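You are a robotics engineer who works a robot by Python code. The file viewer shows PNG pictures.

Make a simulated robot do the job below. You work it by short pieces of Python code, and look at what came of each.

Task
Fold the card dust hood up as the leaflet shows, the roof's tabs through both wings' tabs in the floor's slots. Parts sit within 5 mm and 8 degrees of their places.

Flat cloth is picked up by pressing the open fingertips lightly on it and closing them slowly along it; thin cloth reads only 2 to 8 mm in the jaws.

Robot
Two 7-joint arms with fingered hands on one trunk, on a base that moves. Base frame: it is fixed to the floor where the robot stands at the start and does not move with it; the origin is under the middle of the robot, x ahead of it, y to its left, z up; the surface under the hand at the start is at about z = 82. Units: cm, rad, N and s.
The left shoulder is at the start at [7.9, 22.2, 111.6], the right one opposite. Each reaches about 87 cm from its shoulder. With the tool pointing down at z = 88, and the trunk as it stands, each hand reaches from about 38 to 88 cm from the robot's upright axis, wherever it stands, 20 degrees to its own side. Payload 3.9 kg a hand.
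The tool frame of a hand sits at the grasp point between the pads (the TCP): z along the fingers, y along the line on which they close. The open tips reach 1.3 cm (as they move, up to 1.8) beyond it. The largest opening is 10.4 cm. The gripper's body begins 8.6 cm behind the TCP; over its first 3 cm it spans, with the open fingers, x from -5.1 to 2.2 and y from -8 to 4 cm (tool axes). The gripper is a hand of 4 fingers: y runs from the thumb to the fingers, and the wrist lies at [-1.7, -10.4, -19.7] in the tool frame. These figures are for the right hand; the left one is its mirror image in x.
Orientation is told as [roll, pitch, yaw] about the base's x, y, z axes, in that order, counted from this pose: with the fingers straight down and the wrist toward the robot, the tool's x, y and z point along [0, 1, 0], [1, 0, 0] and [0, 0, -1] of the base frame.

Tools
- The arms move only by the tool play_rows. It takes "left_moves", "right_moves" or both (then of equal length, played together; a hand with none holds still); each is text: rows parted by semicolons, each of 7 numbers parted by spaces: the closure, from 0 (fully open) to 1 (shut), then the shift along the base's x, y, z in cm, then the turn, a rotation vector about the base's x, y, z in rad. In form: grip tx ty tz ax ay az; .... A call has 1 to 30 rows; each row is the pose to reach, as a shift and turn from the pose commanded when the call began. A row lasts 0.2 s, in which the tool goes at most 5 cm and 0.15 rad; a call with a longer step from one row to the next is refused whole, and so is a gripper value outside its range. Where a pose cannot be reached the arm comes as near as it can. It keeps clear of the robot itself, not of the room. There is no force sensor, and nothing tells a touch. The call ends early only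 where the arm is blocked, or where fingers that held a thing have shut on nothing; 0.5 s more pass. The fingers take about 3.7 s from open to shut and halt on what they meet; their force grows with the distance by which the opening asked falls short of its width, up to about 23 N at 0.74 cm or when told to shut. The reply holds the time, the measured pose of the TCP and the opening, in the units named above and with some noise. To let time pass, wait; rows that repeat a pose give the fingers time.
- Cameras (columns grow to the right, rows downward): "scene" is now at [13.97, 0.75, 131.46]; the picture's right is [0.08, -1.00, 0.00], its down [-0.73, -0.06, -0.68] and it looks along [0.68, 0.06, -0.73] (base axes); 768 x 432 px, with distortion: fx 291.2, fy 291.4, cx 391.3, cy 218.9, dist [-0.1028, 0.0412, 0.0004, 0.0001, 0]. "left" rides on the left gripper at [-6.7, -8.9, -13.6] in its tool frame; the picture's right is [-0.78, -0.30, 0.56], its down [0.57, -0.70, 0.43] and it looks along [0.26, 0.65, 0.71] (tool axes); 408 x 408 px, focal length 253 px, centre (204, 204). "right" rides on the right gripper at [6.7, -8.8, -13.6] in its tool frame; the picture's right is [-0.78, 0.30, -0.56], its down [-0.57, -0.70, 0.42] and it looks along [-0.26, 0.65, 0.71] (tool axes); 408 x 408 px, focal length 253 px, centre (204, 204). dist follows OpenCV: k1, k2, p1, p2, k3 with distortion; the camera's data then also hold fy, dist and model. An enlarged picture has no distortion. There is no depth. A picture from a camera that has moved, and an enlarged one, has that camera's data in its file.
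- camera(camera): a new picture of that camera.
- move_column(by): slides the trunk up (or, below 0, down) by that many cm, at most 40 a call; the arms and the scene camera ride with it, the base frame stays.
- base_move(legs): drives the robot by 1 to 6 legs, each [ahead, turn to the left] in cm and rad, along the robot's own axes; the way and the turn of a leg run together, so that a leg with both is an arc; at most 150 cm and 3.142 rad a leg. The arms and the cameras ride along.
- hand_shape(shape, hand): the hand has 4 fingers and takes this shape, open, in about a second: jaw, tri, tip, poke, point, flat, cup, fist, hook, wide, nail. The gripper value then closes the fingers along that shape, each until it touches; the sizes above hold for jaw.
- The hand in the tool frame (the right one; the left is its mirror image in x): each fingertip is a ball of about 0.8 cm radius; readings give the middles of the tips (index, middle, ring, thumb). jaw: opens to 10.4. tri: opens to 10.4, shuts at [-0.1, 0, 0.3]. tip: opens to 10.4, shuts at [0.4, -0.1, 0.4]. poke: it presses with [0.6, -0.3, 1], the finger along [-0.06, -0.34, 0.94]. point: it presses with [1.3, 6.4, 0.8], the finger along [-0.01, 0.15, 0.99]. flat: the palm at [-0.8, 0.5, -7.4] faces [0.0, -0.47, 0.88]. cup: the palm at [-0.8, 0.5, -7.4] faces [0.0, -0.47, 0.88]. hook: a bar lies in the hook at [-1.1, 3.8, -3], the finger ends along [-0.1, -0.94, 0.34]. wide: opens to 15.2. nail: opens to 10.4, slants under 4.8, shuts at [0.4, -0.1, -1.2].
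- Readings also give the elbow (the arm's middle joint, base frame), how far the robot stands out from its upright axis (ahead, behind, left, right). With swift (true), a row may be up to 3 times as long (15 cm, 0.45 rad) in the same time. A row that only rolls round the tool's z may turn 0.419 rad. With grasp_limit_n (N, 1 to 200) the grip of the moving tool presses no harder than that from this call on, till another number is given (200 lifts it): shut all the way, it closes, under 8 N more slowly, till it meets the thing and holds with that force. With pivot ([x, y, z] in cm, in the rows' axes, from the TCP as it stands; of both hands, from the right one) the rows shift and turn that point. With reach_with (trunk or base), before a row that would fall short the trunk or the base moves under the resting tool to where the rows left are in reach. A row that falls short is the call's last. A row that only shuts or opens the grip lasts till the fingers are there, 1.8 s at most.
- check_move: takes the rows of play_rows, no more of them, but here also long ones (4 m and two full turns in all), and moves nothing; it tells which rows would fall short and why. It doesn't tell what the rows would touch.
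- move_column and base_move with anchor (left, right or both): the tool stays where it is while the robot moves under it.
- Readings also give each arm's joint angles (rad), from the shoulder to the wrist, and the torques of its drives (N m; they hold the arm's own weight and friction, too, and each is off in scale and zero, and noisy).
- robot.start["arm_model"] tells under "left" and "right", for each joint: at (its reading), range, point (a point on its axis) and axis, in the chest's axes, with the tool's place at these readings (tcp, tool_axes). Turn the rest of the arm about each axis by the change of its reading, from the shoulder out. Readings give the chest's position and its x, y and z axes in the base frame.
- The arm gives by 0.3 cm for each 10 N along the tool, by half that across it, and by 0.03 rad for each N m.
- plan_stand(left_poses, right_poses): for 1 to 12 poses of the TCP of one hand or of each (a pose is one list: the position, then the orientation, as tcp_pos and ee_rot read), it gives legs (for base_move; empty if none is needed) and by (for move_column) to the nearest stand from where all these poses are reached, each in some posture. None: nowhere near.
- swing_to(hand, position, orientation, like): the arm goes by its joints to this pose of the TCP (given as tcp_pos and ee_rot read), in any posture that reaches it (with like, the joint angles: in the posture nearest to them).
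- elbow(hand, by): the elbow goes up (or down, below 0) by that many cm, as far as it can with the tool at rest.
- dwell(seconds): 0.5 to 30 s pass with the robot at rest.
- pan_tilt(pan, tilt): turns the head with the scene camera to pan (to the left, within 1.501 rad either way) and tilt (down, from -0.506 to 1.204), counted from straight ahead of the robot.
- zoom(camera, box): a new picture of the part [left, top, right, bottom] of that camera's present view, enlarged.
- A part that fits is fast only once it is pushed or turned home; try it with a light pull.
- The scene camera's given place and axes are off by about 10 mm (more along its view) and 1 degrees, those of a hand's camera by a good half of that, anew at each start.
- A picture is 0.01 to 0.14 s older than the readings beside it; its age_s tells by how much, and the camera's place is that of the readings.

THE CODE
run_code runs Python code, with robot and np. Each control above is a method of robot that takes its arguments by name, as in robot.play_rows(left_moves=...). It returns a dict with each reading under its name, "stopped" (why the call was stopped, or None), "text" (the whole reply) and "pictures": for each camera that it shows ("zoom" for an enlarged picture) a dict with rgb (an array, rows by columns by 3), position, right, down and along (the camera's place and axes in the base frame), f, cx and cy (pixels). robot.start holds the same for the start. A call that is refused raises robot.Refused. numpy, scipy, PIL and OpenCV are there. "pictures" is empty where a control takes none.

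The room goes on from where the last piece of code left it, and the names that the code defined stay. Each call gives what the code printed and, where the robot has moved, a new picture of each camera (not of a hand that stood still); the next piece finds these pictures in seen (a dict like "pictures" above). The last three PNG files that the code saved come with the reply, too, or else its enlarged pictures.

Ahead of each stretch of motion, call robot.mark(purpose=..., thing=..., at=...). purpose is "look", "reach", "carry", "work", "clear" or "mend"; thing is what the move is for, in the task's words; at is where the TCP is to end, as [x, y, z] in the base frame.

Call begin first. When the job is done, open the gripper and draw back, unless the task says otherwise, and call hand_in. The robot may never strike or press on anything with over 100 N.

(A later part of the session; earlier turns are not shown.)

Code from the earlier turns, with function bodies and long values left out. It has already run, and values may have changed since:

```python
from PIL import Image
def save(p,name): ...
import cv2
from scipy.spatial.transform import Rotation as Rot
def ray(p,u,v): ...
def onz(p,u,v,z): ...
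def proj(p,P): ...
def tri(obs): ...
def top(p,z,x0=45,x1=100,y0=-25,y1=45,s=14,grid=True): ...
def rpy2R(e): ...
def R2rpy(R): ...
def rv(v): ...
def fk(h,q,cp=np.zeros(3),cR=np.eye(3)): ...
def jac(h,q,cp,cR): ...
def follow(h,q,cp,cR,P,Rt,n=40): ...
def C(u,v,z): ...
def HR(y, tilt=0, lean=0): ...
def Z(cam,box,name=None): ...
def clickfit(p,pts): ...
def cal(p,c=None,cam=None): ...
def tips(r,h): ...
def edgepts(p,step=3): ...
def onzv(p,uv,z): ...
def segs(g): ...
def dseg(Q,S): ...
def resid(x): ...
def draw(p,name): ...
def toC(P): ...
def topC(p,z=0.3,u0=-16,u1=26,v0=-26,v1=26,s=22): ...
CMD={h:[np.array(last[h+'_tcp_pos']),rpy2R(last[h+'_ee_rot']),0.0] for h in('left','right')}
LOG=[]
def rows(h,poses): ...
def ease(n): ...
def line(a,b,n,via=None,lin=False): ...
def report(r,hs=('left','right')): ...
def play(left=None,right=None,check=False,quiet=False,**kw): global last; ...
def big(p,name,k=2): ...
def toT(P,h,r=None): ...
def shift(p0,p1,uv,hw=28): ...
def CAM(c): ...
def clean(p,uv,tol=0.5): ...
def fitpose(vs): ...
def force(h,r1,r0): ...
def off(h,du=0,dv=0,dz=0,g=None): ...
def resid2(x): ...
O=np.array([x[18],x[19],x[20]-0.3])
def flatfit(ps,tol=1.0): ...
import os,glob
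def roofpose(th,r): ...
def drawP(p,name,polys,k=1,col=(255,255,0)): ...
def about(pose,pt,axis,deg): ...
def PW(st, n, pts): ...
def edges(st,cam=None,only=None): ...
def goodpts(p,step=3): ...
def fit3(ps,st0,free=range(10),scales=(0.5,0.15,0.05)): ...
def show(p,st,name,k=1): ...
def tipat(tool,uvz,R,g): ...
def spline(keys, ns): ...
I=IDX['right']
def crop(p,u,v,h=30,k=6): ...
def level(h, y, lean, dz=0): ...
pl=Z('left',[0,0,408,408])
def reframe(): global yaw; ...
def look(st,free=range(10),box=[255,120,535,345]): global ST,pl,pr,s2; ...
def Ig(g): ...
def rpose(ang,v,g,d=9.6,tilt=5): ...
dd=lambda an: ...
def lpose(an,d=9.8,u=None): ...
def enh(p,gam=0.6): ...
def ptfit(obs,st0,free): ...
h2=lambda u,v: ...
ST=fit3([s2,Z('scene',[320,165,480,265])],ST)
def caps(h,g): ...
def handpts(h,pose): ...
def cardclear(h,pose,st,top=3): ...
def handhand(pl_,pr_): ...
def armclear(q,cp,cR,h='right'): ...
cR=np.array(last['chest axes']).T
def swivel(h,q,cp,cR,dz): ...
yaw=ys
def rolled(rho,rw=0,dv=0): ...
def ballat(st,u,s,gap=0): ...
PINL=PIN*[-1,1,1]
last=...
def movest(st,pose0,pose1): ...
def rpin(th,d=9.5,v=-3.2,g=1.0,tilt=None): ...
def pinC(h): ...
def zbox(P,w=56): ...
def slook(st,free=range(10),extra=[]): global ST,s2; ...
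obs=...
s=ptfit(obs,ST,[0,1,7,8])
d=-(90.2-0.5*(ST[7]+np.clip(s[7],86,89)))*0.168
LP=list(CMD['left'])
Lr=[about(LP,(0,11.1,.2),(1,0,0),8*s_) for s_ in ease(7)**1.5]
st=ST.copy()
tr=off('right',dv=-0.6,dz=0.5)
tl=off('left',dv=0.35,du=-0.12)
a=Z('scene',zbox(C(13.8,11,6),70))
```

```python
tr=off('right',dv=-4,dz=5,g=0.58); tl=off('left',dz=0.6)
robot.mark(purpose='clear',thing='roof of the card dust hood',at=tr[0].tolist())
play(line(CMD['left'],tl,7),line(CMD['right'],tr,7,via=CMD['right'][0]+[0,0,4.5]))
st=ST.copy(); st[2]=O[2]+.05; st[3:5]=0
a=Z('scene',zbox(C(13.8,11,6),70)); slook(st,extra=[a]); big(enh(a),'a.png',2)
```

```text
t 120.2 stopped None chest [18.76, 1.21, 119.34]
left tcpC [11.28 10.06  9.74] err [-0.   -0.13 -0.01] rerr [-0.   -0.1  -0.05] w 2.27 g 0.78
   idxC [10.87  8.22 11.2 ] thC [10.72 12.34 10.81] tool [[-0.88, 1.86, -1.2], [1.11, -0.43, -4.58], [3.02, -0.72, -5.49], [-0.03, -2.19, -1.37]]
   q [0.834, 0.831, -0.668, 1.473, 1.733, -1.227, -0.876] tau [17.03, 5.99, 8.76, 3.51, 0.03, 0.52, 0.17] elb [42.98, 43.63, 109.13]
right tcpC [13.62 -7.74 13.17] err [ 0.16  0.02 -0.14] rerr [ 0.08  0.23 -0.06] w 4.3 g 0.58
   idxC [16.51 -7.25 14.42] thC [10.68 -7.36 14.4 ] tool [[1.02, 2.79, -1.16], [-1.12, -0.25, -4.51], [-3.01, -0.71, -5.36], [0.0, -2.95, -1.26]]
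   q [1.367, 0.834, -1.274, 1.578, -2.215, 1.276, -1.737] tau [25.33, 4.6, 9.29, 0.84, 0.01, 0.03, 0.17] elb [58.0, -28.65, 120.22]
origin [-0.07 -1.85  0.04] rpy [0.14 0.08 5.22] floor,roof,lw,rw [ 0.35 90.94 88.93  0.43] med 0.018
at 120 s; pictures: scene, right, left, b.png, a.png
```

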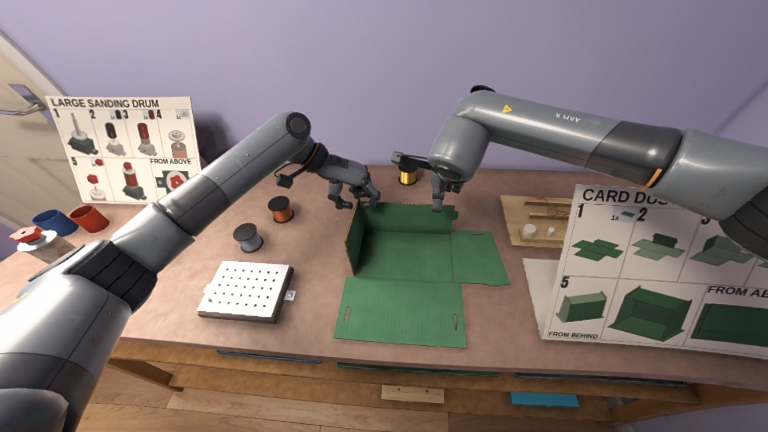

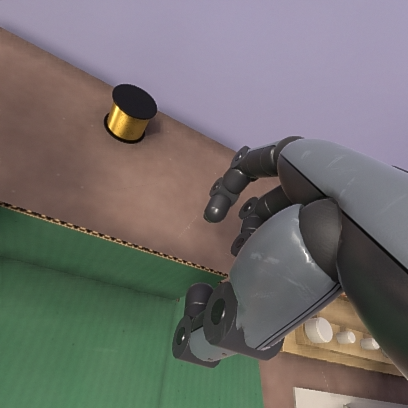

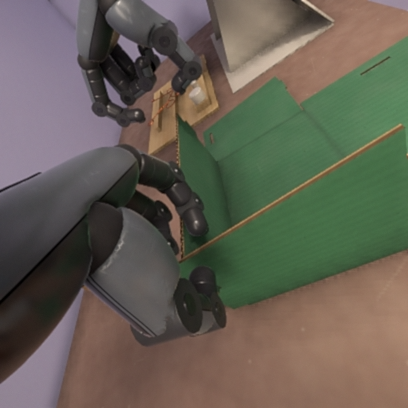

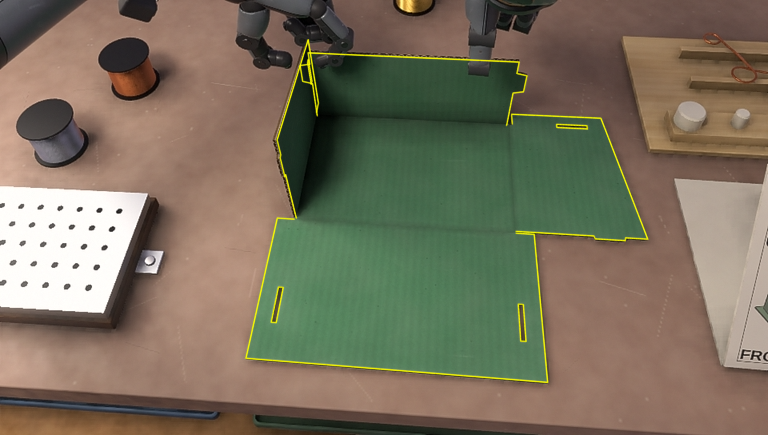

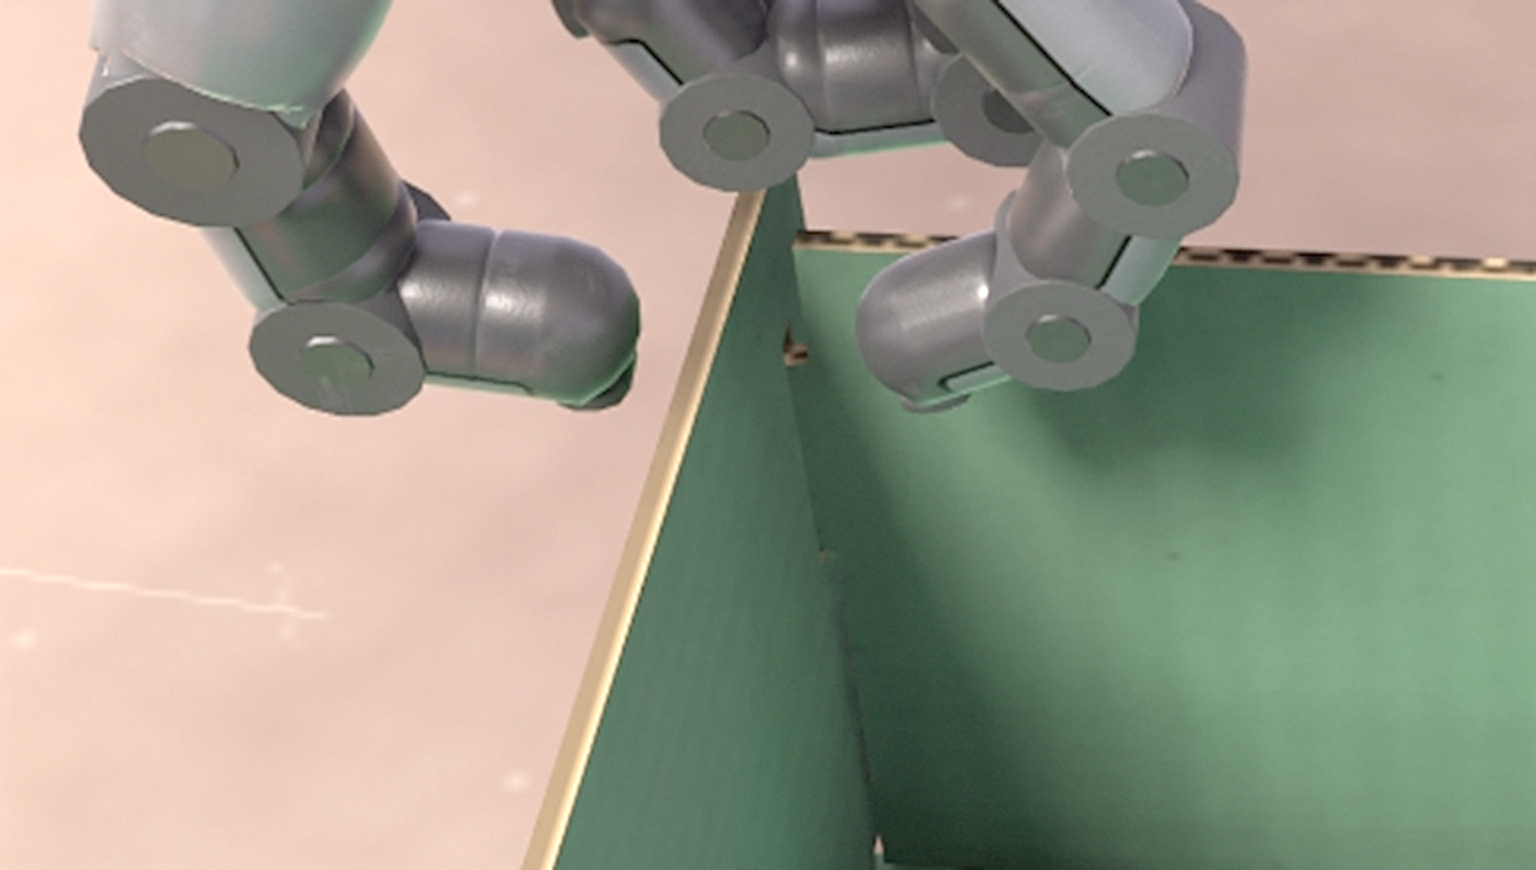

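```python
ST[2]=O[2]+0.04; ST[3:5]=0; ST[6]=0; ST[9]=0; ST[7]=90.3; reframe(); print(O,np.degrees(yaw)); cp=np.array(last['chest position'])
gL=tipat(PINL,(13.95,4.8,9.8),HR(10,0),0.78)
Lr=spline([CMD['left'],off('left',dz=2.6),tipat(PINL,(13.5,6.0,13.3),HR(0,0),0.78),tipat(PINL,(13.95,4.8,12.0),HR(10,0),0.78),gL],[3,12,3,4])
RW=HR(-42,26,-8)
Rr=line(CMD['right'],tipat(I,(11,-21.5,17),RW,.58),13); Rr+=[Rr[-1]]*(len(Lr)-len(Rr))
print([cardclear('left',p,ST,1)[0][0] for p in Lr]); print([handhand(l,r)[0] for l,r in zip(Lr,Rr)])
def lifted(p,s): 
    p=about(about(p,(-14.2,0,0),(0,-1,0),7*s),(0,12.76,0),(-1,0,0),13*s); return p
q=last['right_joint angles']
for s,w_,s_,gp,R_ in((1,0,-1.4,.2,RW),(1,0,.8,.1,RW),(.6,25,.8,0,RW),(.25,48,.8,0,HR(-44,28,-3)),(0,70,.8,0,HR(-45,29,0)),(0,90,.8,0,HR(-45,29,0))):
    pL=lifted(gL,s); st=movest(ST,gL,pL); st[:2]+=[0.7,1.6]; pL[0][:2]+=[0.7,1.6]; st[9]=w_; Bw=ballat(st,11.3,s_,gp); p=[Bw-R_@I,R_,.58]; q,e,pts=follow('right',q,cp,cR,p[0],p[1],20)
    print(toC(Bw),cardclear('right',p,st,3),handhand(pL,p),min(armclear(q,cp,cR)),q[5].round(2),round(e,1))
play(Lr,Rr,check=True)
```

```text
[67.18  9.92 81.72] 7.2137417907471235
[0.79, 1.37, 1.87, 1.82, 1.71, 1.54, 1.36, 1.26, 1.26, 1.28, 1.33, 1.78, 2.28, 2.3, 2.32, 2.21, 1.75, 1.31, 0.96, 0.75, 0.4, 0.15]
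[11.3, 10.9, 11.1, 11.9, 12.8, 13.8, 14.8, 15.9, 16.9, 17.7, 17.7, 16.3, 14.5, 12.7, 11.3, 10.2, 9.4, 9.3, 9.6, 10.1, 10.5, 10.7]
[ 12.12 -20.45  10.24] [(0.91, 'iDiT', 'rw'), (1.58, 'tTtD', 'rw'), (1.88, 'mPmD', 'rw')] (13.7, 'KK', 'KK') 4.4 1.58 0.0
[ 12.11 -18.28   9.85] [(0.09, 'iDiT', 'rw'), (0.36, 'mPmD', 'rw'), (0.41, 'iPiD', 'rw')] (12.0, 'KK', 'KK') 4.1 1.59 0.0
[ 11.86 -18.05   9.98] [(-0.01, 'iDiT', 'rw'), (0.48, 'mPmD', 'rw'), (0.56, 'iPiD', 'rw')] (8.7, 'KK', 'KK') 4.2 1.59 0.0
[ 11.97 -16.5    9.66] [(-0.0, 'iDiT', 'rw'), (0.6, 'mPmD', 'rw'), (0.66, 'mDmT', 'rw')] (6.7, 'KK', 'KK') 3.5 1.53 0.0
[ 12.2  -13.86   9.43] [(0.0, 'iDiT', 'rw'), (0.8, 'mPmD', 'rw'), (0.85, 'mDmT', 'rw')] (4.8, 'KK', 'KK') 3.0 1.49 0.0
[ 12.2  -10.44  10.36] [(0.0, 'iDiT', 'rw'), (0.97, 'iPiD', 'rw'), (1.24, 'mPmD', 'rw')] (3.9, 'KK', 'FW') 4.1 1.52 0.0
every row is in reach
left fingertips at the last pose, as now bent (base frame): [[82.2, 16.4, 91.3], [79.5, 17.7, 94.8], [78.7, 19.4, 95.7], [78.2, 16.2, 91.5]]
right fingertips at the last pose, as now bent (base frame): [[80.9, -10.0, 98.7], [78.9, -10.4, 103.3], [77.9, -11.9, 104.5], [76.3, -7.5, 101.5]]
at 120 s; pictures: scene
```

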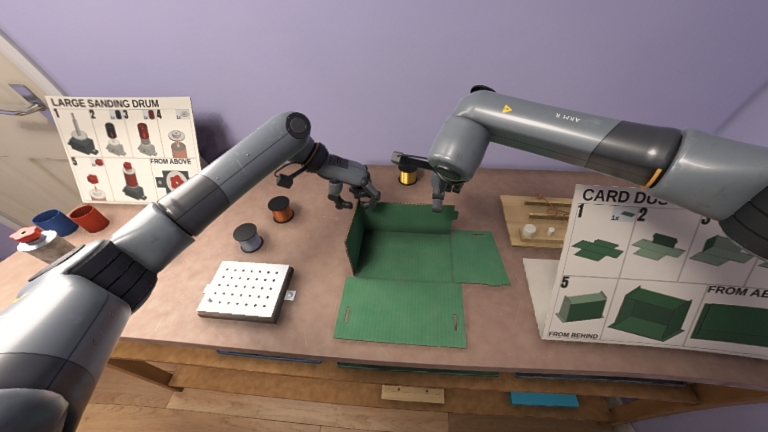

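```python
robot.mark(purpose='reach',thing='roof of the card dust hood',at=gL[0].tolist())
play(Lr+[[gL[0],gL[1],1.0]],Rr,grasp_limit_n=22); print(armclear(last['right_joint angles'],cp,cR))
look(ST,box=[275,130,555,360])
```

```text
Traceback (most recent call last):
  File "code69", line 2, in <module>
    play(Lr+[[gL[0],gL[1],1.0]],Rr,grasp_limit_n=22); print(armclear(last['right_joint angles'],cp,cR))
    ~~~~^^^^^^^^^^^^^^^^^^^^^^^^^^^^^^^^^^^^^^^^^^^^
  File "code11", line 26, in play
    r=robot.play_rows(**a,**kw); last=r
Refused: row 9 steps farther than a row can; nothing moved
at 120 s; pictures: scene
```

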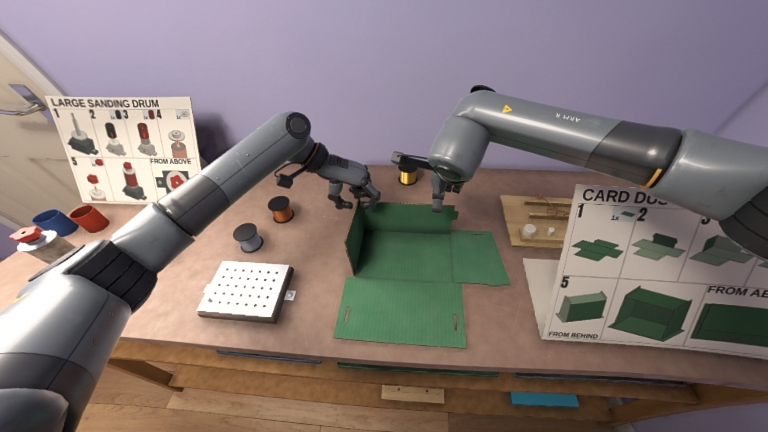

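```python
Lr=spline([CMD['left'],off('left',dz=2.6),tipat(PINL,(13.5,6.0,13.3),HR(0,0),0.78),tipat(PINL,(13.95,4.8,12.0),HR(10,0),0.78),gL],[3,15,3,4])
robot.mark(purpose='reach',thing='roof of the card dust hood',at=gL[0].tolist())
play(Lr+[[gL[0],gL[1],1.0]],Rr,grasp_limit_n=22); print(armclear(last['right_joint angles'],cp,cR))
look(ST,box=[275,130,555,360])
```

```text
t 127.9 stopped None chest [18.77, 1.2, 119.39]
left tcpC [13.74  5.18  8.44] err [-0.14 -0.04 -0.  ] rerr [ 0.01 -0.24  0.09] w 0.01 g 1.0
   idxC [14.12  4.52  9.68] thC [12.75  4.98  9.81] tool [[-0.72, 0.27, -1.24], [1.09, -0.26, -5.64], [2.95, -0.69, -6.35], [-0.03, -1.0, -1.38]]
   q [0.829, 0.63, -0.976, 1.744, 0.414, -1.457, 1.288] tau [15.64, 2.98, 8.15, 4.33, -1.32, 0.24, 0.2] elb [44.28, 38.89, 104.99]
right tcpC [  8.17 -20.11  17.25] err [ 0.1   0.04 -0.07] rerr [ 0.03  0.27 -0.16] w 4.3 g 0.58
   idxC [ 11.06 -21.4   16.91] thC [  6.85 -18.45  19.66] tool [[1.02, 2.79, -1.16], [-1.12, -0.25, -4.51], [-3.01, -0.71, -5.36], [0.0, -2.95, -1.26]]
   q [1.351, 1.012, -1.196, 1.382, -1.751, 1.686, -1.787] tau [25.82, 6.16, 8.69, 0.69, 0.86, 0.22, 0.17] elb [55.96, -33.41, 121.91]
[16.4, 9.9, 11.8, 7.3]
origin [-0.62  0.35  0.78] rpy [-0.36  2.85 -1.74] floor,roof,lw,rw [ 0.16 91.8  89.93 -0.14] med 0.021
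at 128 s; pictures: scene, right, left, a.png, b.png, c.png
```

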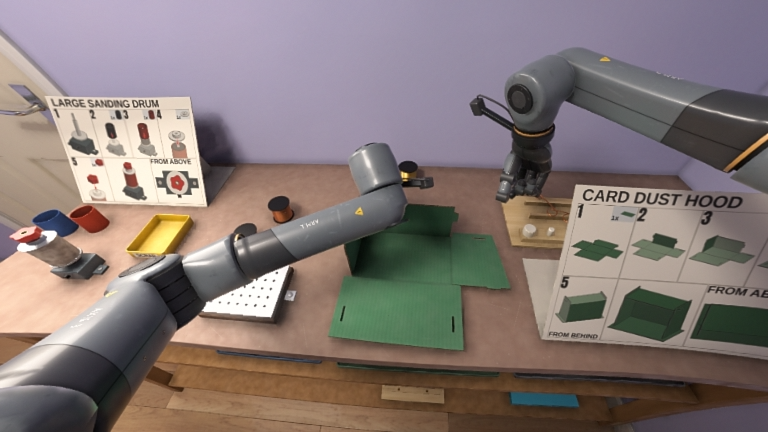

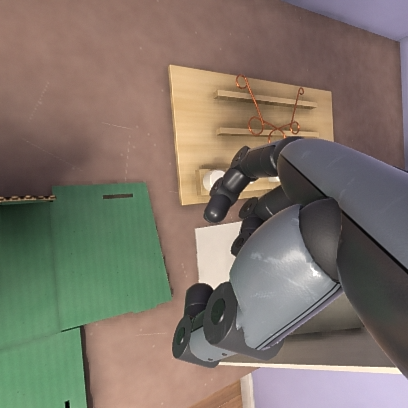

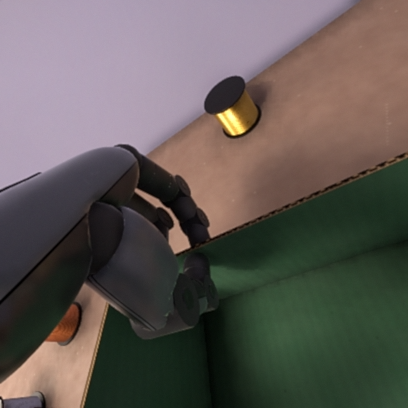

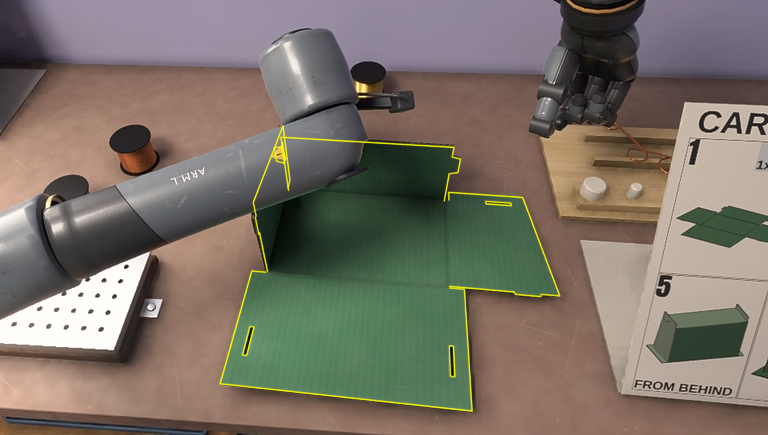

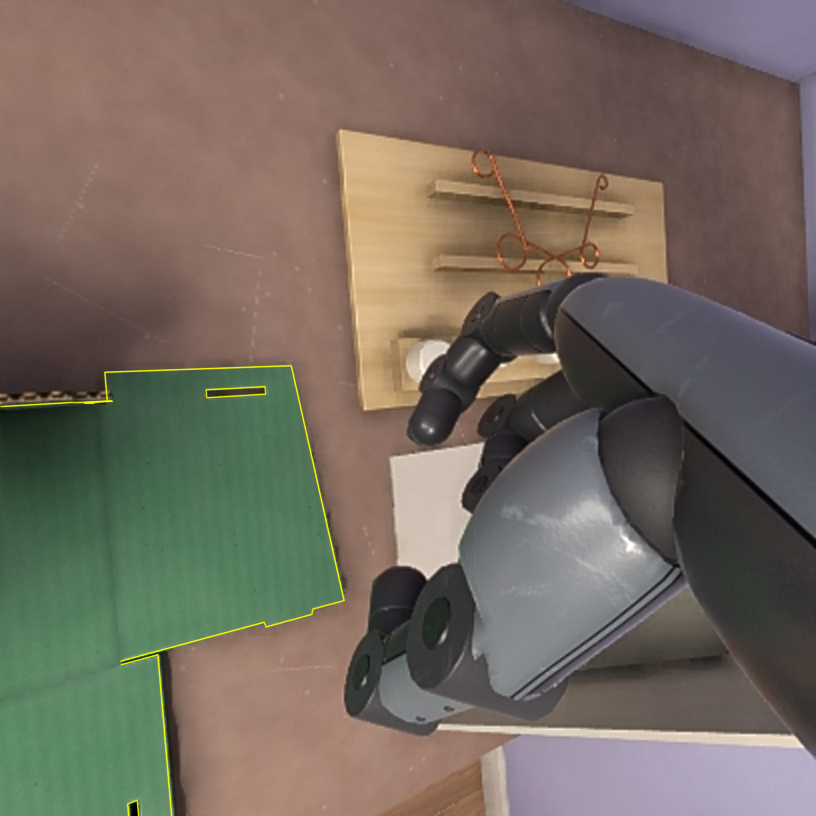

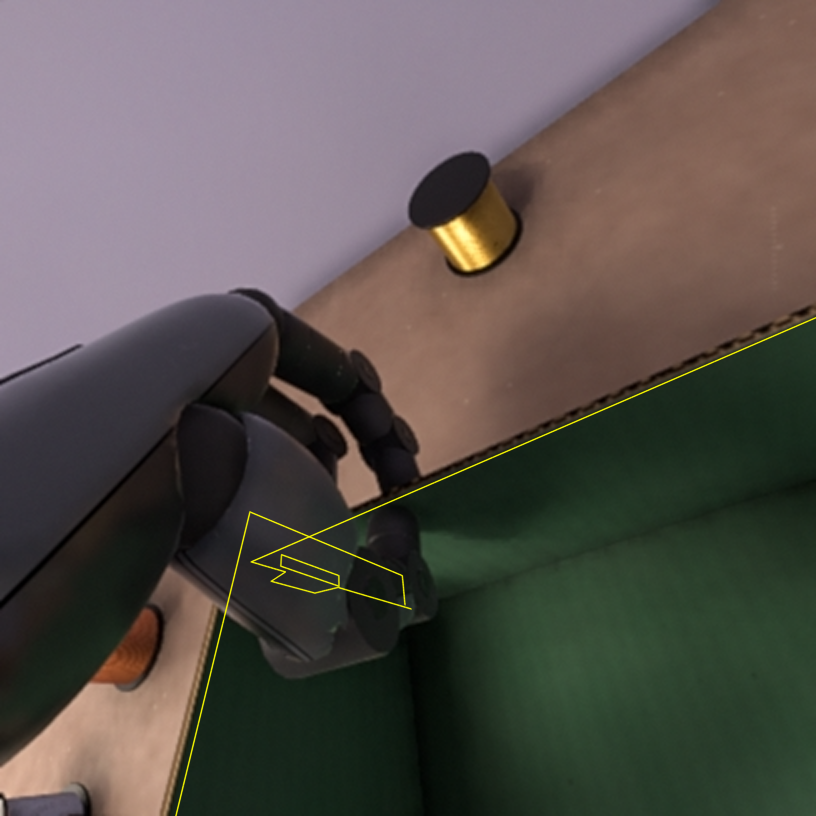

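```python
def stR(st): return Rot.from_euler('xyz',st[3:6],degrees=True).as_matrix()
GL0=list(CMD['left']); STG=ST.copy()
def handfor(P,R,G0=None,S0=None):
    G0=G0 or GL0; S0=STG if S0 is None else S0
    D=R@stR(S0).T; return [P+D@(G0[0]-S0[:3]),D@G0[1],1.0]
O[:2]=[68.07,11.68]; yaw=np.radians(8.4)
flat=[C(0,0,0.04),rv([0,0,yaw]),1.0]
def cardlift(s): return lifted(flat,s)
tL=handfor(*cardlift(1)[:2]); Lr=line(CMD['left'],tL,9)
stE=movest(ST,GL0,tL)
if play(Lr,check=True):
    robot.mark(purpose='work',thing='right wing of the card dust hood',at=tL[0].tolist())
    play(Lr); look(stE,box=[275,130,555,360]); print('expected',toC(stE[:3]),stE[3:6]-[0,0,8.4]); print(toC(ballat(ST,11.3,.8)))
```

```text
every row is in reach
left fingertips at the last pose, as now bent (base frame): [[79.6, 21.2, 96.3], [77.6, 23.4, 100.0], [76.5, 25.2, 100.3], [78.2, 21.4, 96.2]]
t 130.1 stopped None chest [18.77, 1.2, 119.3]
left tcpC [12.43  8.11 13.28] err [-0.28  0.01  0.09] rerr [ 0.05  0.15 -0.02] w 0.01 g 1.0
   idxC [12.62  7.76 14.68] thC [11.28  8.12 14.44] tool [[-0.72, 0.27, -1.24], [1.07, -0.23, -5.67], [3.02, -0.48, -6.38], [-0.05, -0.97, -1.31]]
   q [0.642, 0.831, -0.792, 1.979, 0.37, -1.295, 1.403] tau [14.2, 4.5, 8.45, 4.36, -1.26, 0.62, 0.2] elb [38.51, 44.4, 104.75]
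origin [-0.52  1.94  4.25] rpy [-10.64  -6.74  -2.05] floor,roof,lw,rw [-0.5  91.97 89.81 -0.38] med 0.023
expected [-0.11  0.73  4.6 ] [-13.09  -6.82   1.58]
[  9.58 -19.38   8.63]
at 130 s; pictures: scene, left, a.png, b.png, c.png
```

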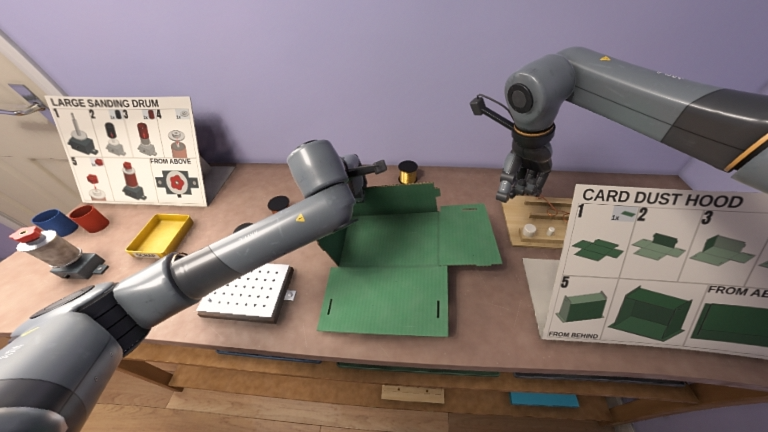

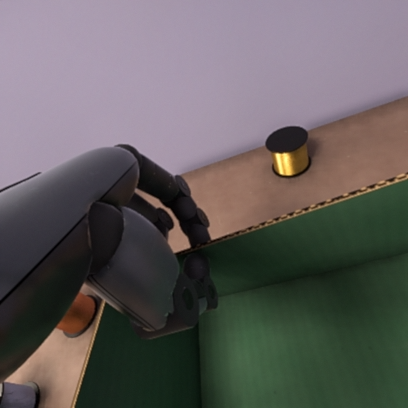

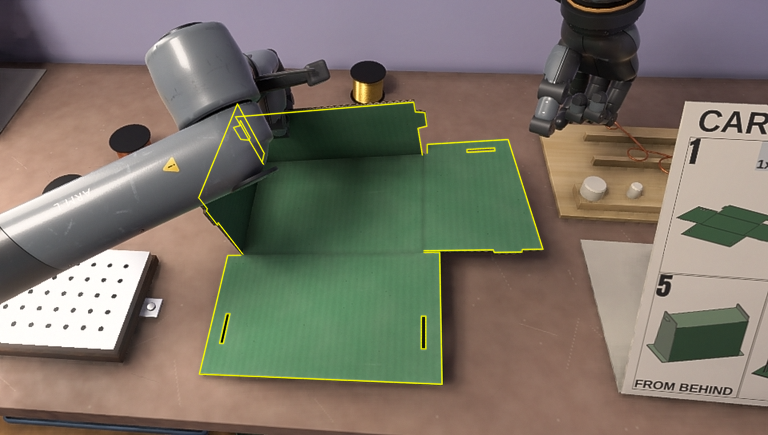

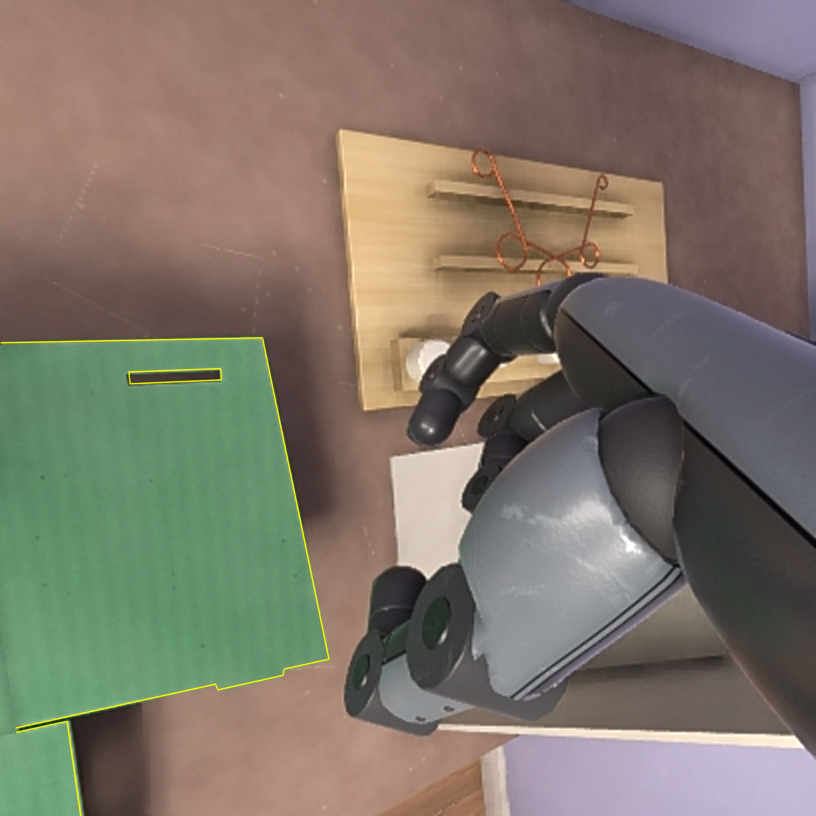

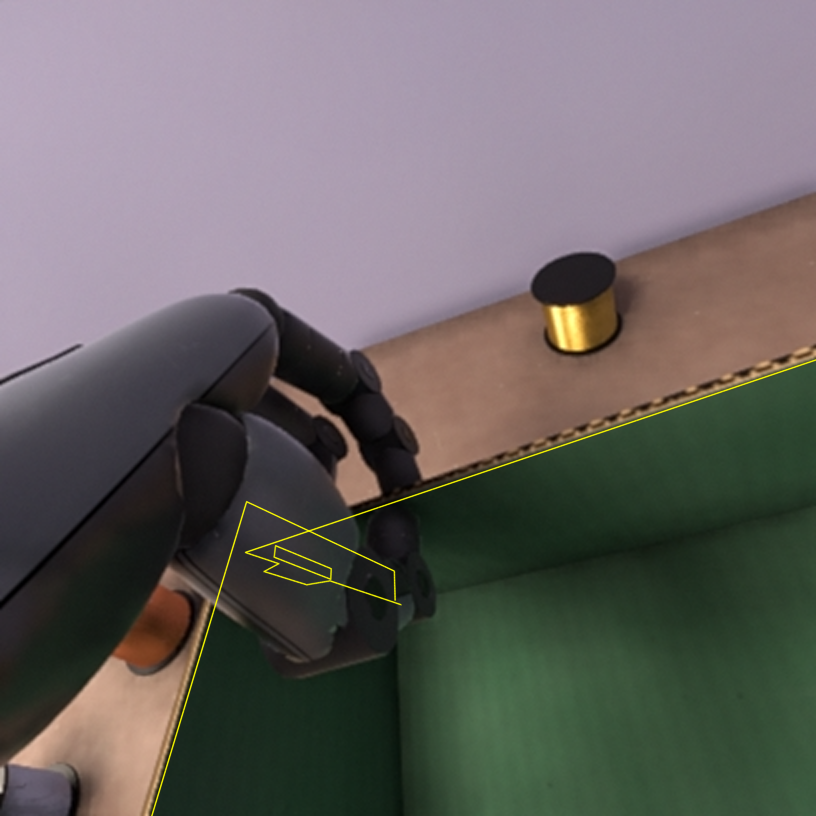

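```python
def rp(st,s,gp,R_=None,u=11.3):
    R_=RW if R_ is None else R_; return [ballat(st,u,s,gp)-R_@I,R_,.58]
Rr=spline([CMD['right'],rp(ST,-1.6,-1.6,u=11.6),rp(ST,-1.2,0.2,u=11.6),rp(ST,0.8,0.15)],[6,3,4])
print([cardclear('right',p,ST,1)[0] for p in Rr[4:]]); q,e,_=follow('right',last['right_joint angles'],cp,cR,Rr[8][0],Rr[8][1]); print(armclear(q,cp,cR))
if min(armclear(q,cp,cR))>1.5 and play(right=Rr,check=True):
    robot.mark(purpose='reach',thing='right wing of the card dust hood',at=Rr[-1][0].tolist())
    play(right=Rr); print(armclear(last['right_joint angles'],cp,cR)); look(ST,box=[275,130,555,360]); print(toC(ballat(ST,11.3,.8))); Z('scene',zbox(ballat(ST,11.3,.8),90),'c.png')
```

```text
[(1.63, 'iDiT', 'rw'), (0.87, 'iDiT', 'rw'), (0.62, 'iDiT', 'rw'), (0.63, 'iDiT', 'rw'), (0.75, 'iDiT', 'rw'), (0.56, 'iDiT', 'rw'), (0.25, 'iDiT', 'rw'), (0.18, 'iDiT', 'rw'), (0.14, 'iDiT', 'rw')]
[13.5, 3.3, 7.6, 6.1]
every row is in reach
right fingertips at the last pose, as now bent (base frame): [[80.5, -6.1, 90.2], [78.5, -6.5, 94.8], [77.6, -8.0, 96.0], [75.9, -3.6, 92.9]]
t 133.2 stopped None chest [18.77, 1.2, 119.3]
right tcpC [  6.86 -18.06   8.79] err [ 0.17 -0.05 -0.01] rerr [ 0.03  0.27 -0.16] w 4.3 g 0.58
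   idxC [  9.72 -19.41   8.45] thC [  5.57 -16.37  11.2 ] tool [[1.02, 2.79, -1.16], [-1.12, -0.25, -4.51], [-3.01, -0.71, -5.36], [0.0, -2.95, -1.26]]
   q [1.274, 0.862, -1.258, 1.316, -1.827, 1.571, -1.707] tau [26.17, 5.54, 8.82, 0.97, 0.83, 0.28, 0.2] elb [57.39, -30.08, 118.31]
[12.6, 3.1, 8.9, 7.8]
origin [-0.79  2.57  2.95] rpy [-2.12 -8.32  0.79] floor,roof,lw,rw [-1.69 85.43 47.53 -1.11] med 0.033
[ 10.71 -18.44   4.4 ]
at 133 s; pictures: scene, right, a.png, b.png, c.png
```

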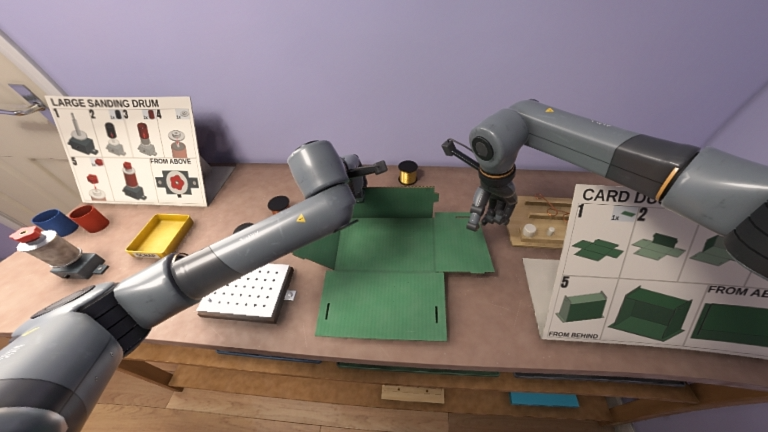

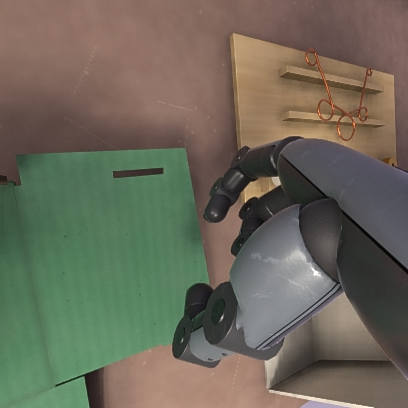

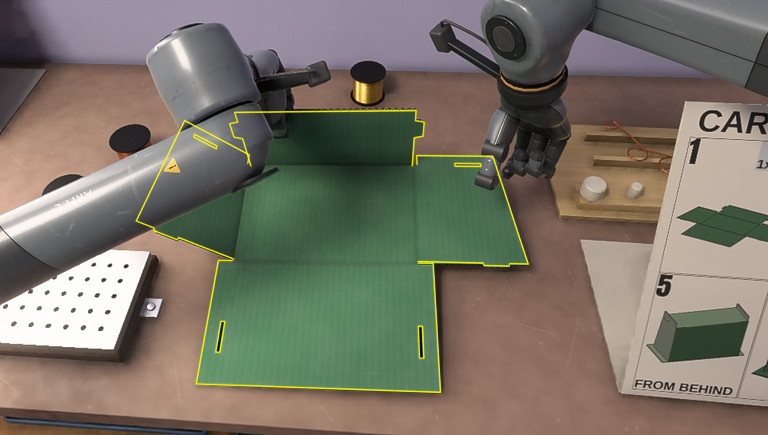

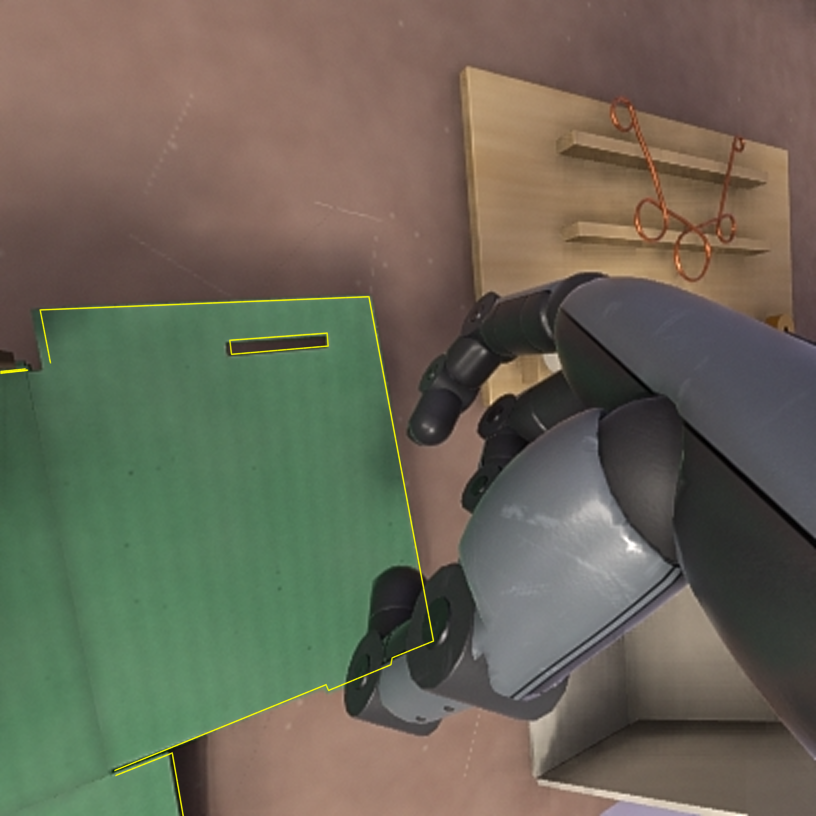

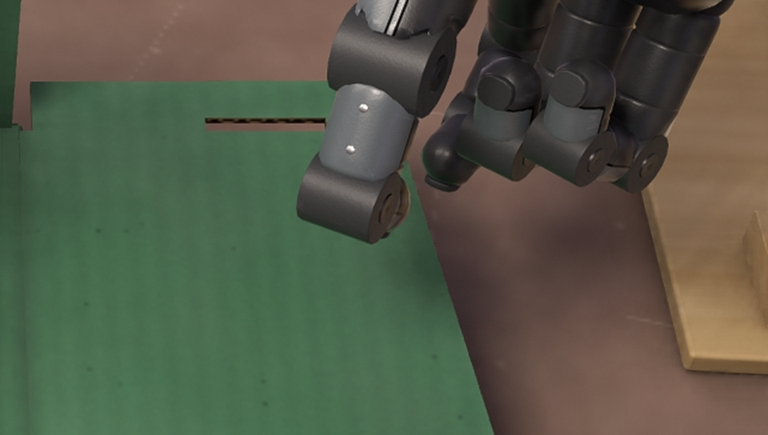

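```python
pL=[np.array(last['left_tcp_pos']),rpy2R(last['left_ee_rot']),1.0]
st=ST.copy(); st[7]=90;st[8]=90; print([c for c in cardclear('left',pL,st,20) if c[2]=='lw'][:3])
print(toC(PW(ST,'floor',[(-14.2,12.76,0),(-14.2,-12.76,0)])),toC(PW(ST,'lw',[(0,23.6,0),(15.3,21.4,0)])))
st2=ST.copy(); slook(ST); show(enh(pl),ST,'a.png',2); report(last,('left',))
# forearm vs wing tip
_,_,pts,ax=fk('left',last['left_joint angles'],cp,cR); print(toC(pts[3:]))
for R_,nm in((RW,'RW'),(HR(-45,24,-15),'b'),(HR(-55,22,-20),'c')):
    p=rp(ST,-1.2,0.2,R_); q,e,_=follow('right',last['right_joint angles'],cp,cR,p[0],p[1]); print(nm,armclear(q,cp,cR),q[5].round(2),cardclear('right',rp(ST,0.8,0.15,R_),ST))
```

```text
[(0.94, 'rPrD', 'lw'), (1.02, 'rMrP', 'lw'), (2.96, 'mPmD', 'lw')]
[[-14.87  15.11   0.02]
 [-14.66 -10.39   0.96]] [[-2.31 22.51 11.47]
 [13.08 21.18 12.14]]
origin [-0.8   2.55  2.72] rpy [-2.11 -9.4   0.81] floor,roof,lw,rw [ 0.96 84.07 50.81 -0.39] med 0.019
t 133.2 stopped None chest [18.77, 1.2, 119.3]
left tcpC [12.59  8.13 13.22] err [-0.11  0.02  0.03] rerr [ 0.17  0.01 -0.07] w 0.01 g 1.0
   idxC [12.78  7.77 14.62] thC [11.36  8.34 14.4 ] tool [[-0.72, 0.27, -1.24], [1.07, -0.23, -5.67], [2.96, -0.45, -6.48], [0.16, -1.0, -1.39]]
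   q [0.642, 0.829, -0.796, 1.977, 0.365, -1.293, 1.405] tau [13.97, 3.87, 8.41, 4.69, -1.39, 0.69, 0.28] elb [38.51, 44.4, 104.75]
[[-24.15  36.56  23.09]
 [-16.41  28.32  23.25]
 [ -1.12  11.36  30.57]
 [  2.84  11.21  26.74]]
RW [11.8, -0.2, 7.5, 7.9] 1.49 [(0.14, 'iDiT', 'rw'), (0.3, 'iPiD', 'rw'), (0.34, 'mPmD', 'rw')]
b [10.7, 0.3, 10.3, 10.3] 1.6 [(0.14, 'iDiT', 'rw'), (0.26, 'iPiD', 'rw'), (0.37, 'mPmD', 'rw')]
c [9.7, 0.6, 12.7, 12.4] 1.71 [(0.14, 'iDiT', 'rw'), (0.3, 'iPiD', 'rw'), (0.32, 'mMmP', 'rw')]
at 133 s; pictures: b.png, a.png
```

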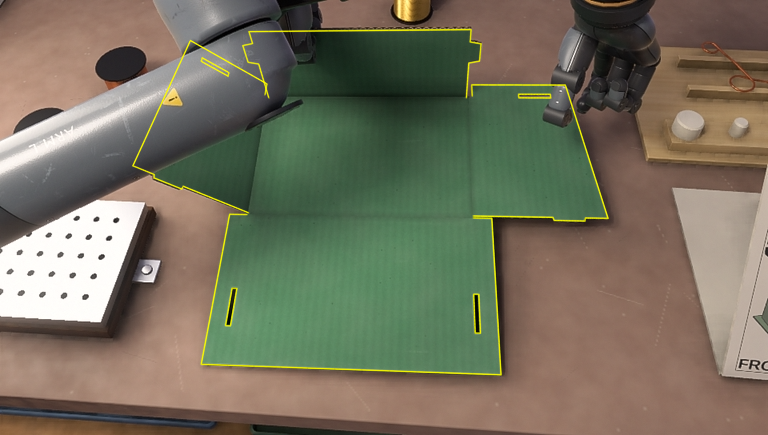

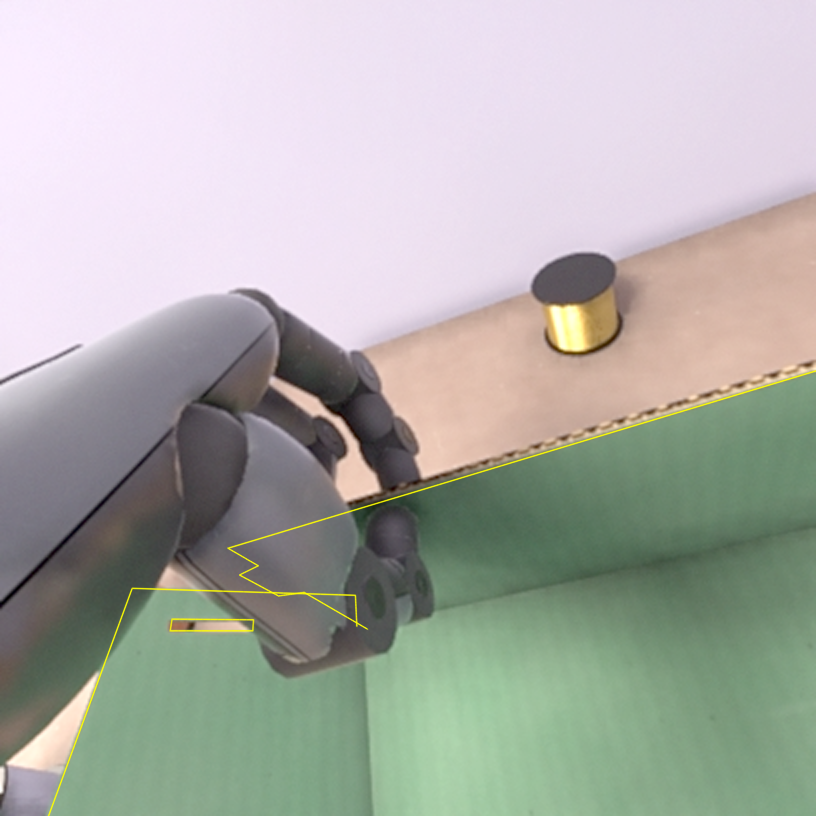

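```python
fs=sorted(glob.glob('pics/*_zoom.png')); wide=[f for f in fs if Image.open(f).size==(768,435)][-32:]
th=[cv2.putText(cv2.resize(np.array(Image.open(f).convert('RGB')),(256,145)),f[5:8],(5,20),0,0.6,(255,255,0),2) for f in wide]
Image.fromarray(np.vstack([np.hstack(th[i:i+4]) for i in range(0,32,4)])).save('a.png')
```

```text
at 133 s; pictures: a.png
```

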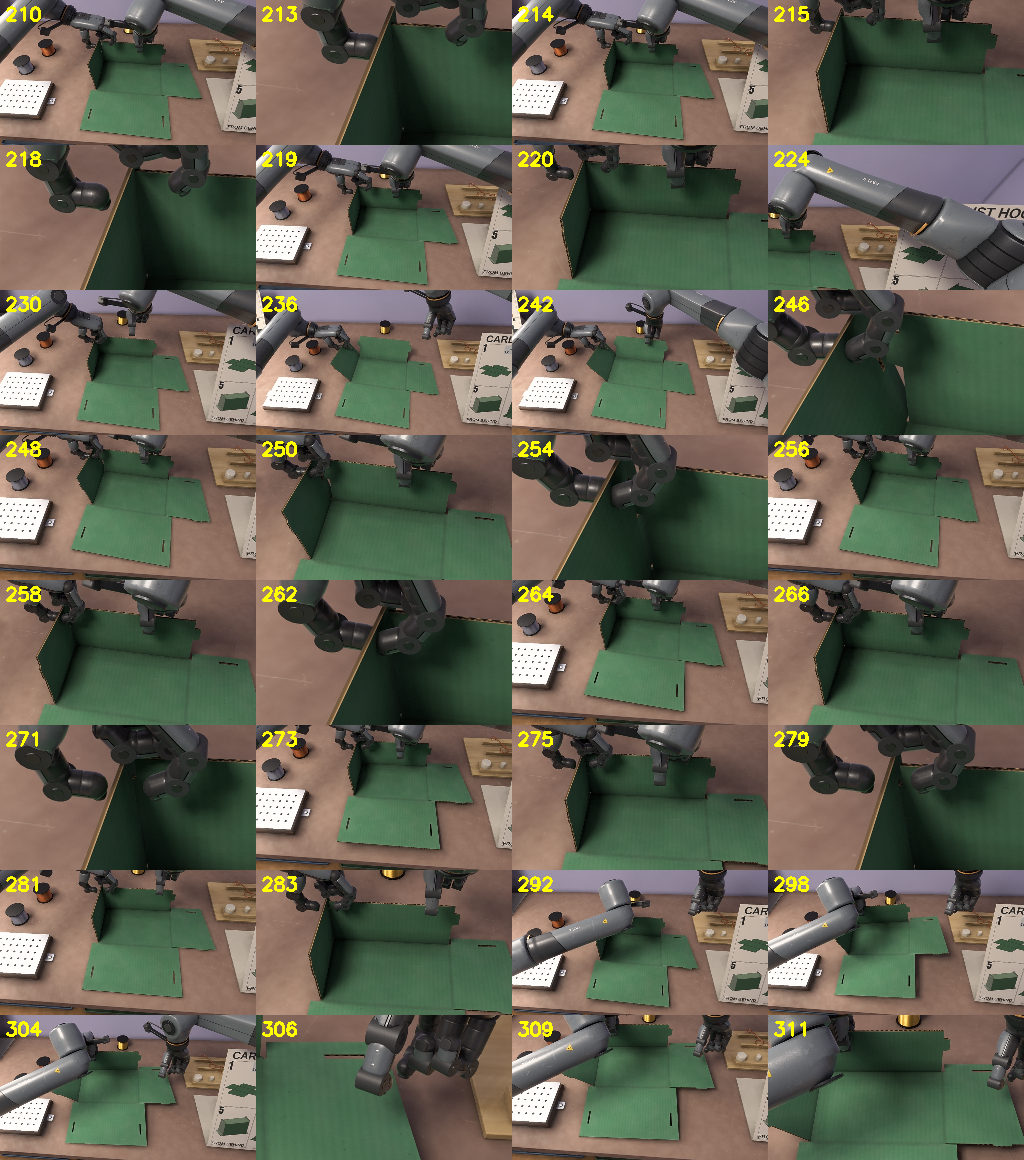

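```python
out=[]
for n,(u0,v0) in((209,(355,105)),(271,(380,135)),(279,(375,150))):
    im=np.array(Image.open('pics/%d_zoom.png'%n).convert('RGB'))[v0:v0+140,u0:u0+70].astype(float); im=((im/110).clip(0,1)**0.6*255).astype(np.uint8); out.append(cv2.resize(im,None,fx=7,fy=7,interpolation=cv2.INTER_CUBIC))
Image.fromarray(np.hstack(out)).save('a.png')
```

```text
at 133 s; pictures: a.png
```

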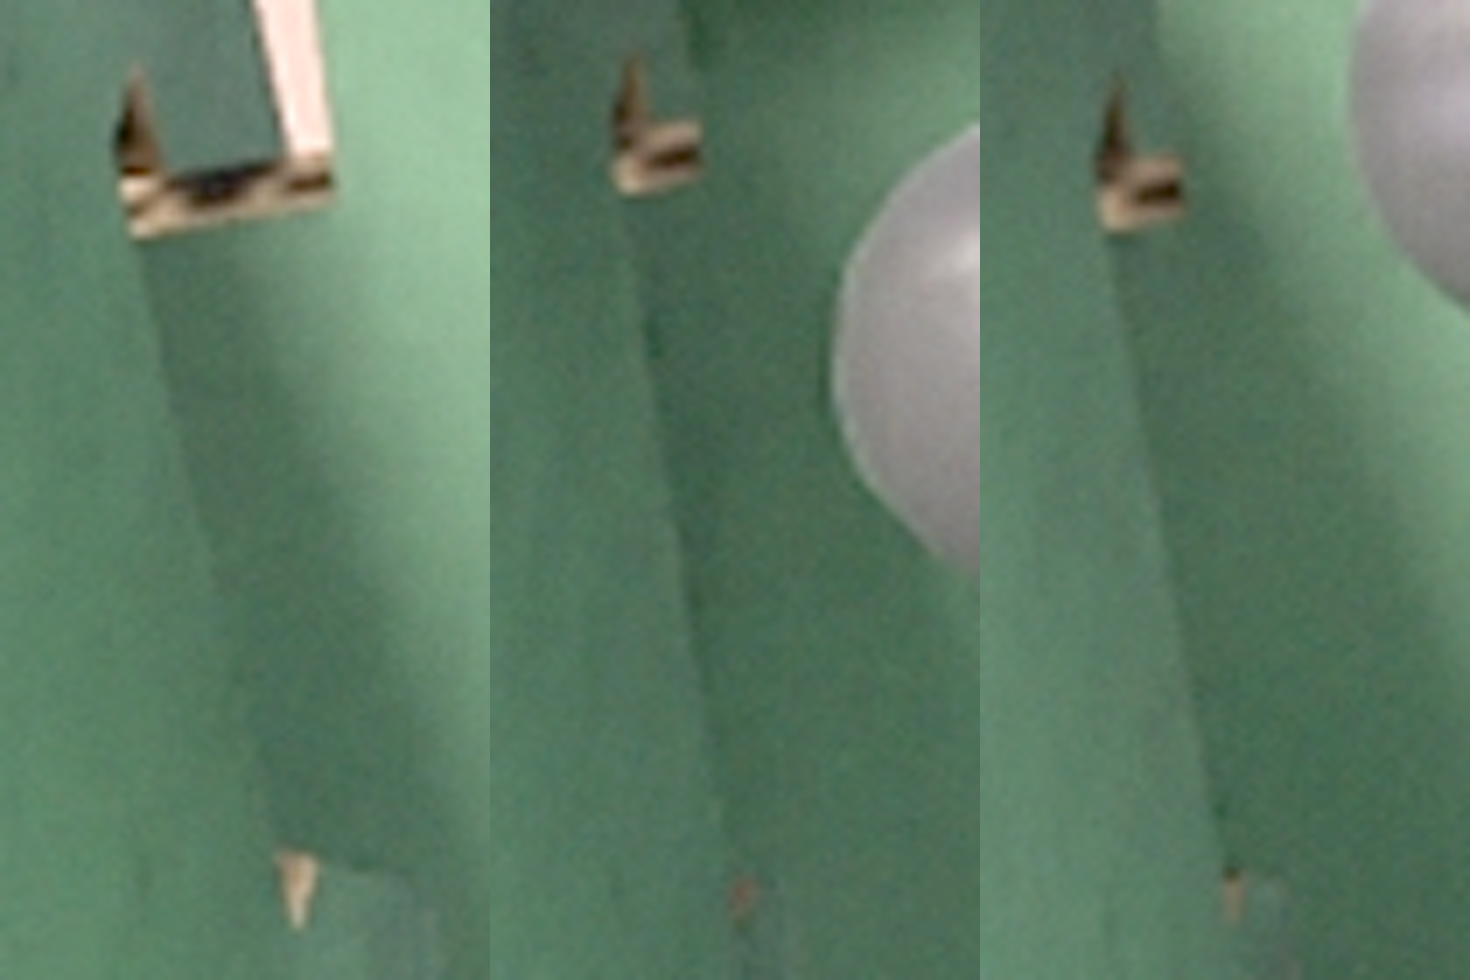

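```python
RW=HR(-48,24,-15); LP=list(CMD['left'])
Lr=[about(LP,(-14.8,0,0),(0,-1,0),6*s) for s in ease(6)]; stE=movest(ST,LP,Lr[-1])
Rr=line(CMD['right'],rp(stE,-1.9,-1.0,u=11.6),5)
print([cardclear('right',p,movest(ST,LP,l),1)[0] for p,l in zip(Rr+Rr[-1:],Lr)]); p=rp(stE,-1.2,0.2); q,e,_=follow('right',last['right_joint angles'],cp,cR,p[0],p[1]); print(armclear(q,cp,cR))
if play(Lr,Rr,check=True):
    robot.mark(purpose='mend',thing='right wing of the card dust hood',at=Rr[-1][0].tolist())
    play(Lr,Rr); print(armclear(last['right_joint angles'],cp,cR)); look(stE,box=[265,130,545,360]); print(toC(ballat(ST,11.3,.8)),toC(ballat(stE,11.3,.8)))
```

```text
[(1.98, 'iDiT', 'rw'), (1.52, 'iDiT', 'rw'), (1.13, 'iDiT', 'rw'), (1.05, 'iDiT', 'rw'), (1.09, 'iDiT', 'rw'), (1.08, 'iDiT', 'rw')]
[11.4, 2.2, 10.6, 9.5]
every row is in reach
left fingertips at the last pose, as now bent (base frame): [[78.0, 20.9, 99.1], [75.6, 23.2, 102.8], [74.6, 25.0, 102.9], [76.5, 21.2, 98.8]]
right fingertips at the last pose, as now bent (base frame): [[81.2, -7.6, 90.0], [79.5, -7.4, 94.6], [78.5, -8.6, 96.1], [76.9, -4.6, 92.6]]
t 134.7 stopped None chest [18.76, 1.2, 119.3]
left tcpC [11.09  8.08 15.83] err [-0.09 -0.03 -0.16] rerr [0.35 0.07 0.03] w 0.01 g 1.0
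   idxC [11.13  7.72 17.24] thC [ 9.74  8.28 16.87] tool [[-0.72, 0.27, -1.24], [1.07, -0.23, -5.67], [2.96, -0.45, -6.48], [0.16, -1.0, -1.39]]
   q [0.592, 0.867, -0.777, 2.093, 0.257, -1.302, 1.449] tau [13.14, 3.45, 8.1, 4.37, -1.39, 0.64, 0.26] elb [37.13, 45.06, 104.48]
right tcpC [  7.42 -19.47   8.61] err [ 0.1  -0.05  0.02] rerr [ 0.29 -0.11  0.16] w 4.3 g 0.58
   idxC [ 10.16 -21.06   8.27] thC [  6.4  -17.46  10.89] tool [[1.02, 2.79, -1.16], [-1.12, -0.25, -4.51], [-3.01, -0.71, -5.36], [0.0, -2.95, -1.26]]
   q [1.316, 0.791, -1.302, 1.19, -1.847, 1.667, -1.696] tau [26.21, 5.94, 8.07, 1.42, 0.75, 0.23, 0.2] elb [57.82, -28.21, 118.17]
[11.9, 3.2, 10.5, 8.9]
origin [-1.2   2.61  4.2 ] rpy [ -2.14 -15.23   0.75] floor,roof,lw,rw [ 0.52 83.5  49.56 -1.29] med 0.03
[ 10.04 -18.41   6.96] [ 10.05 -18.46   7.14]
at 135 s; pictures: scene, right, left, a.png, b.png, c.png
```

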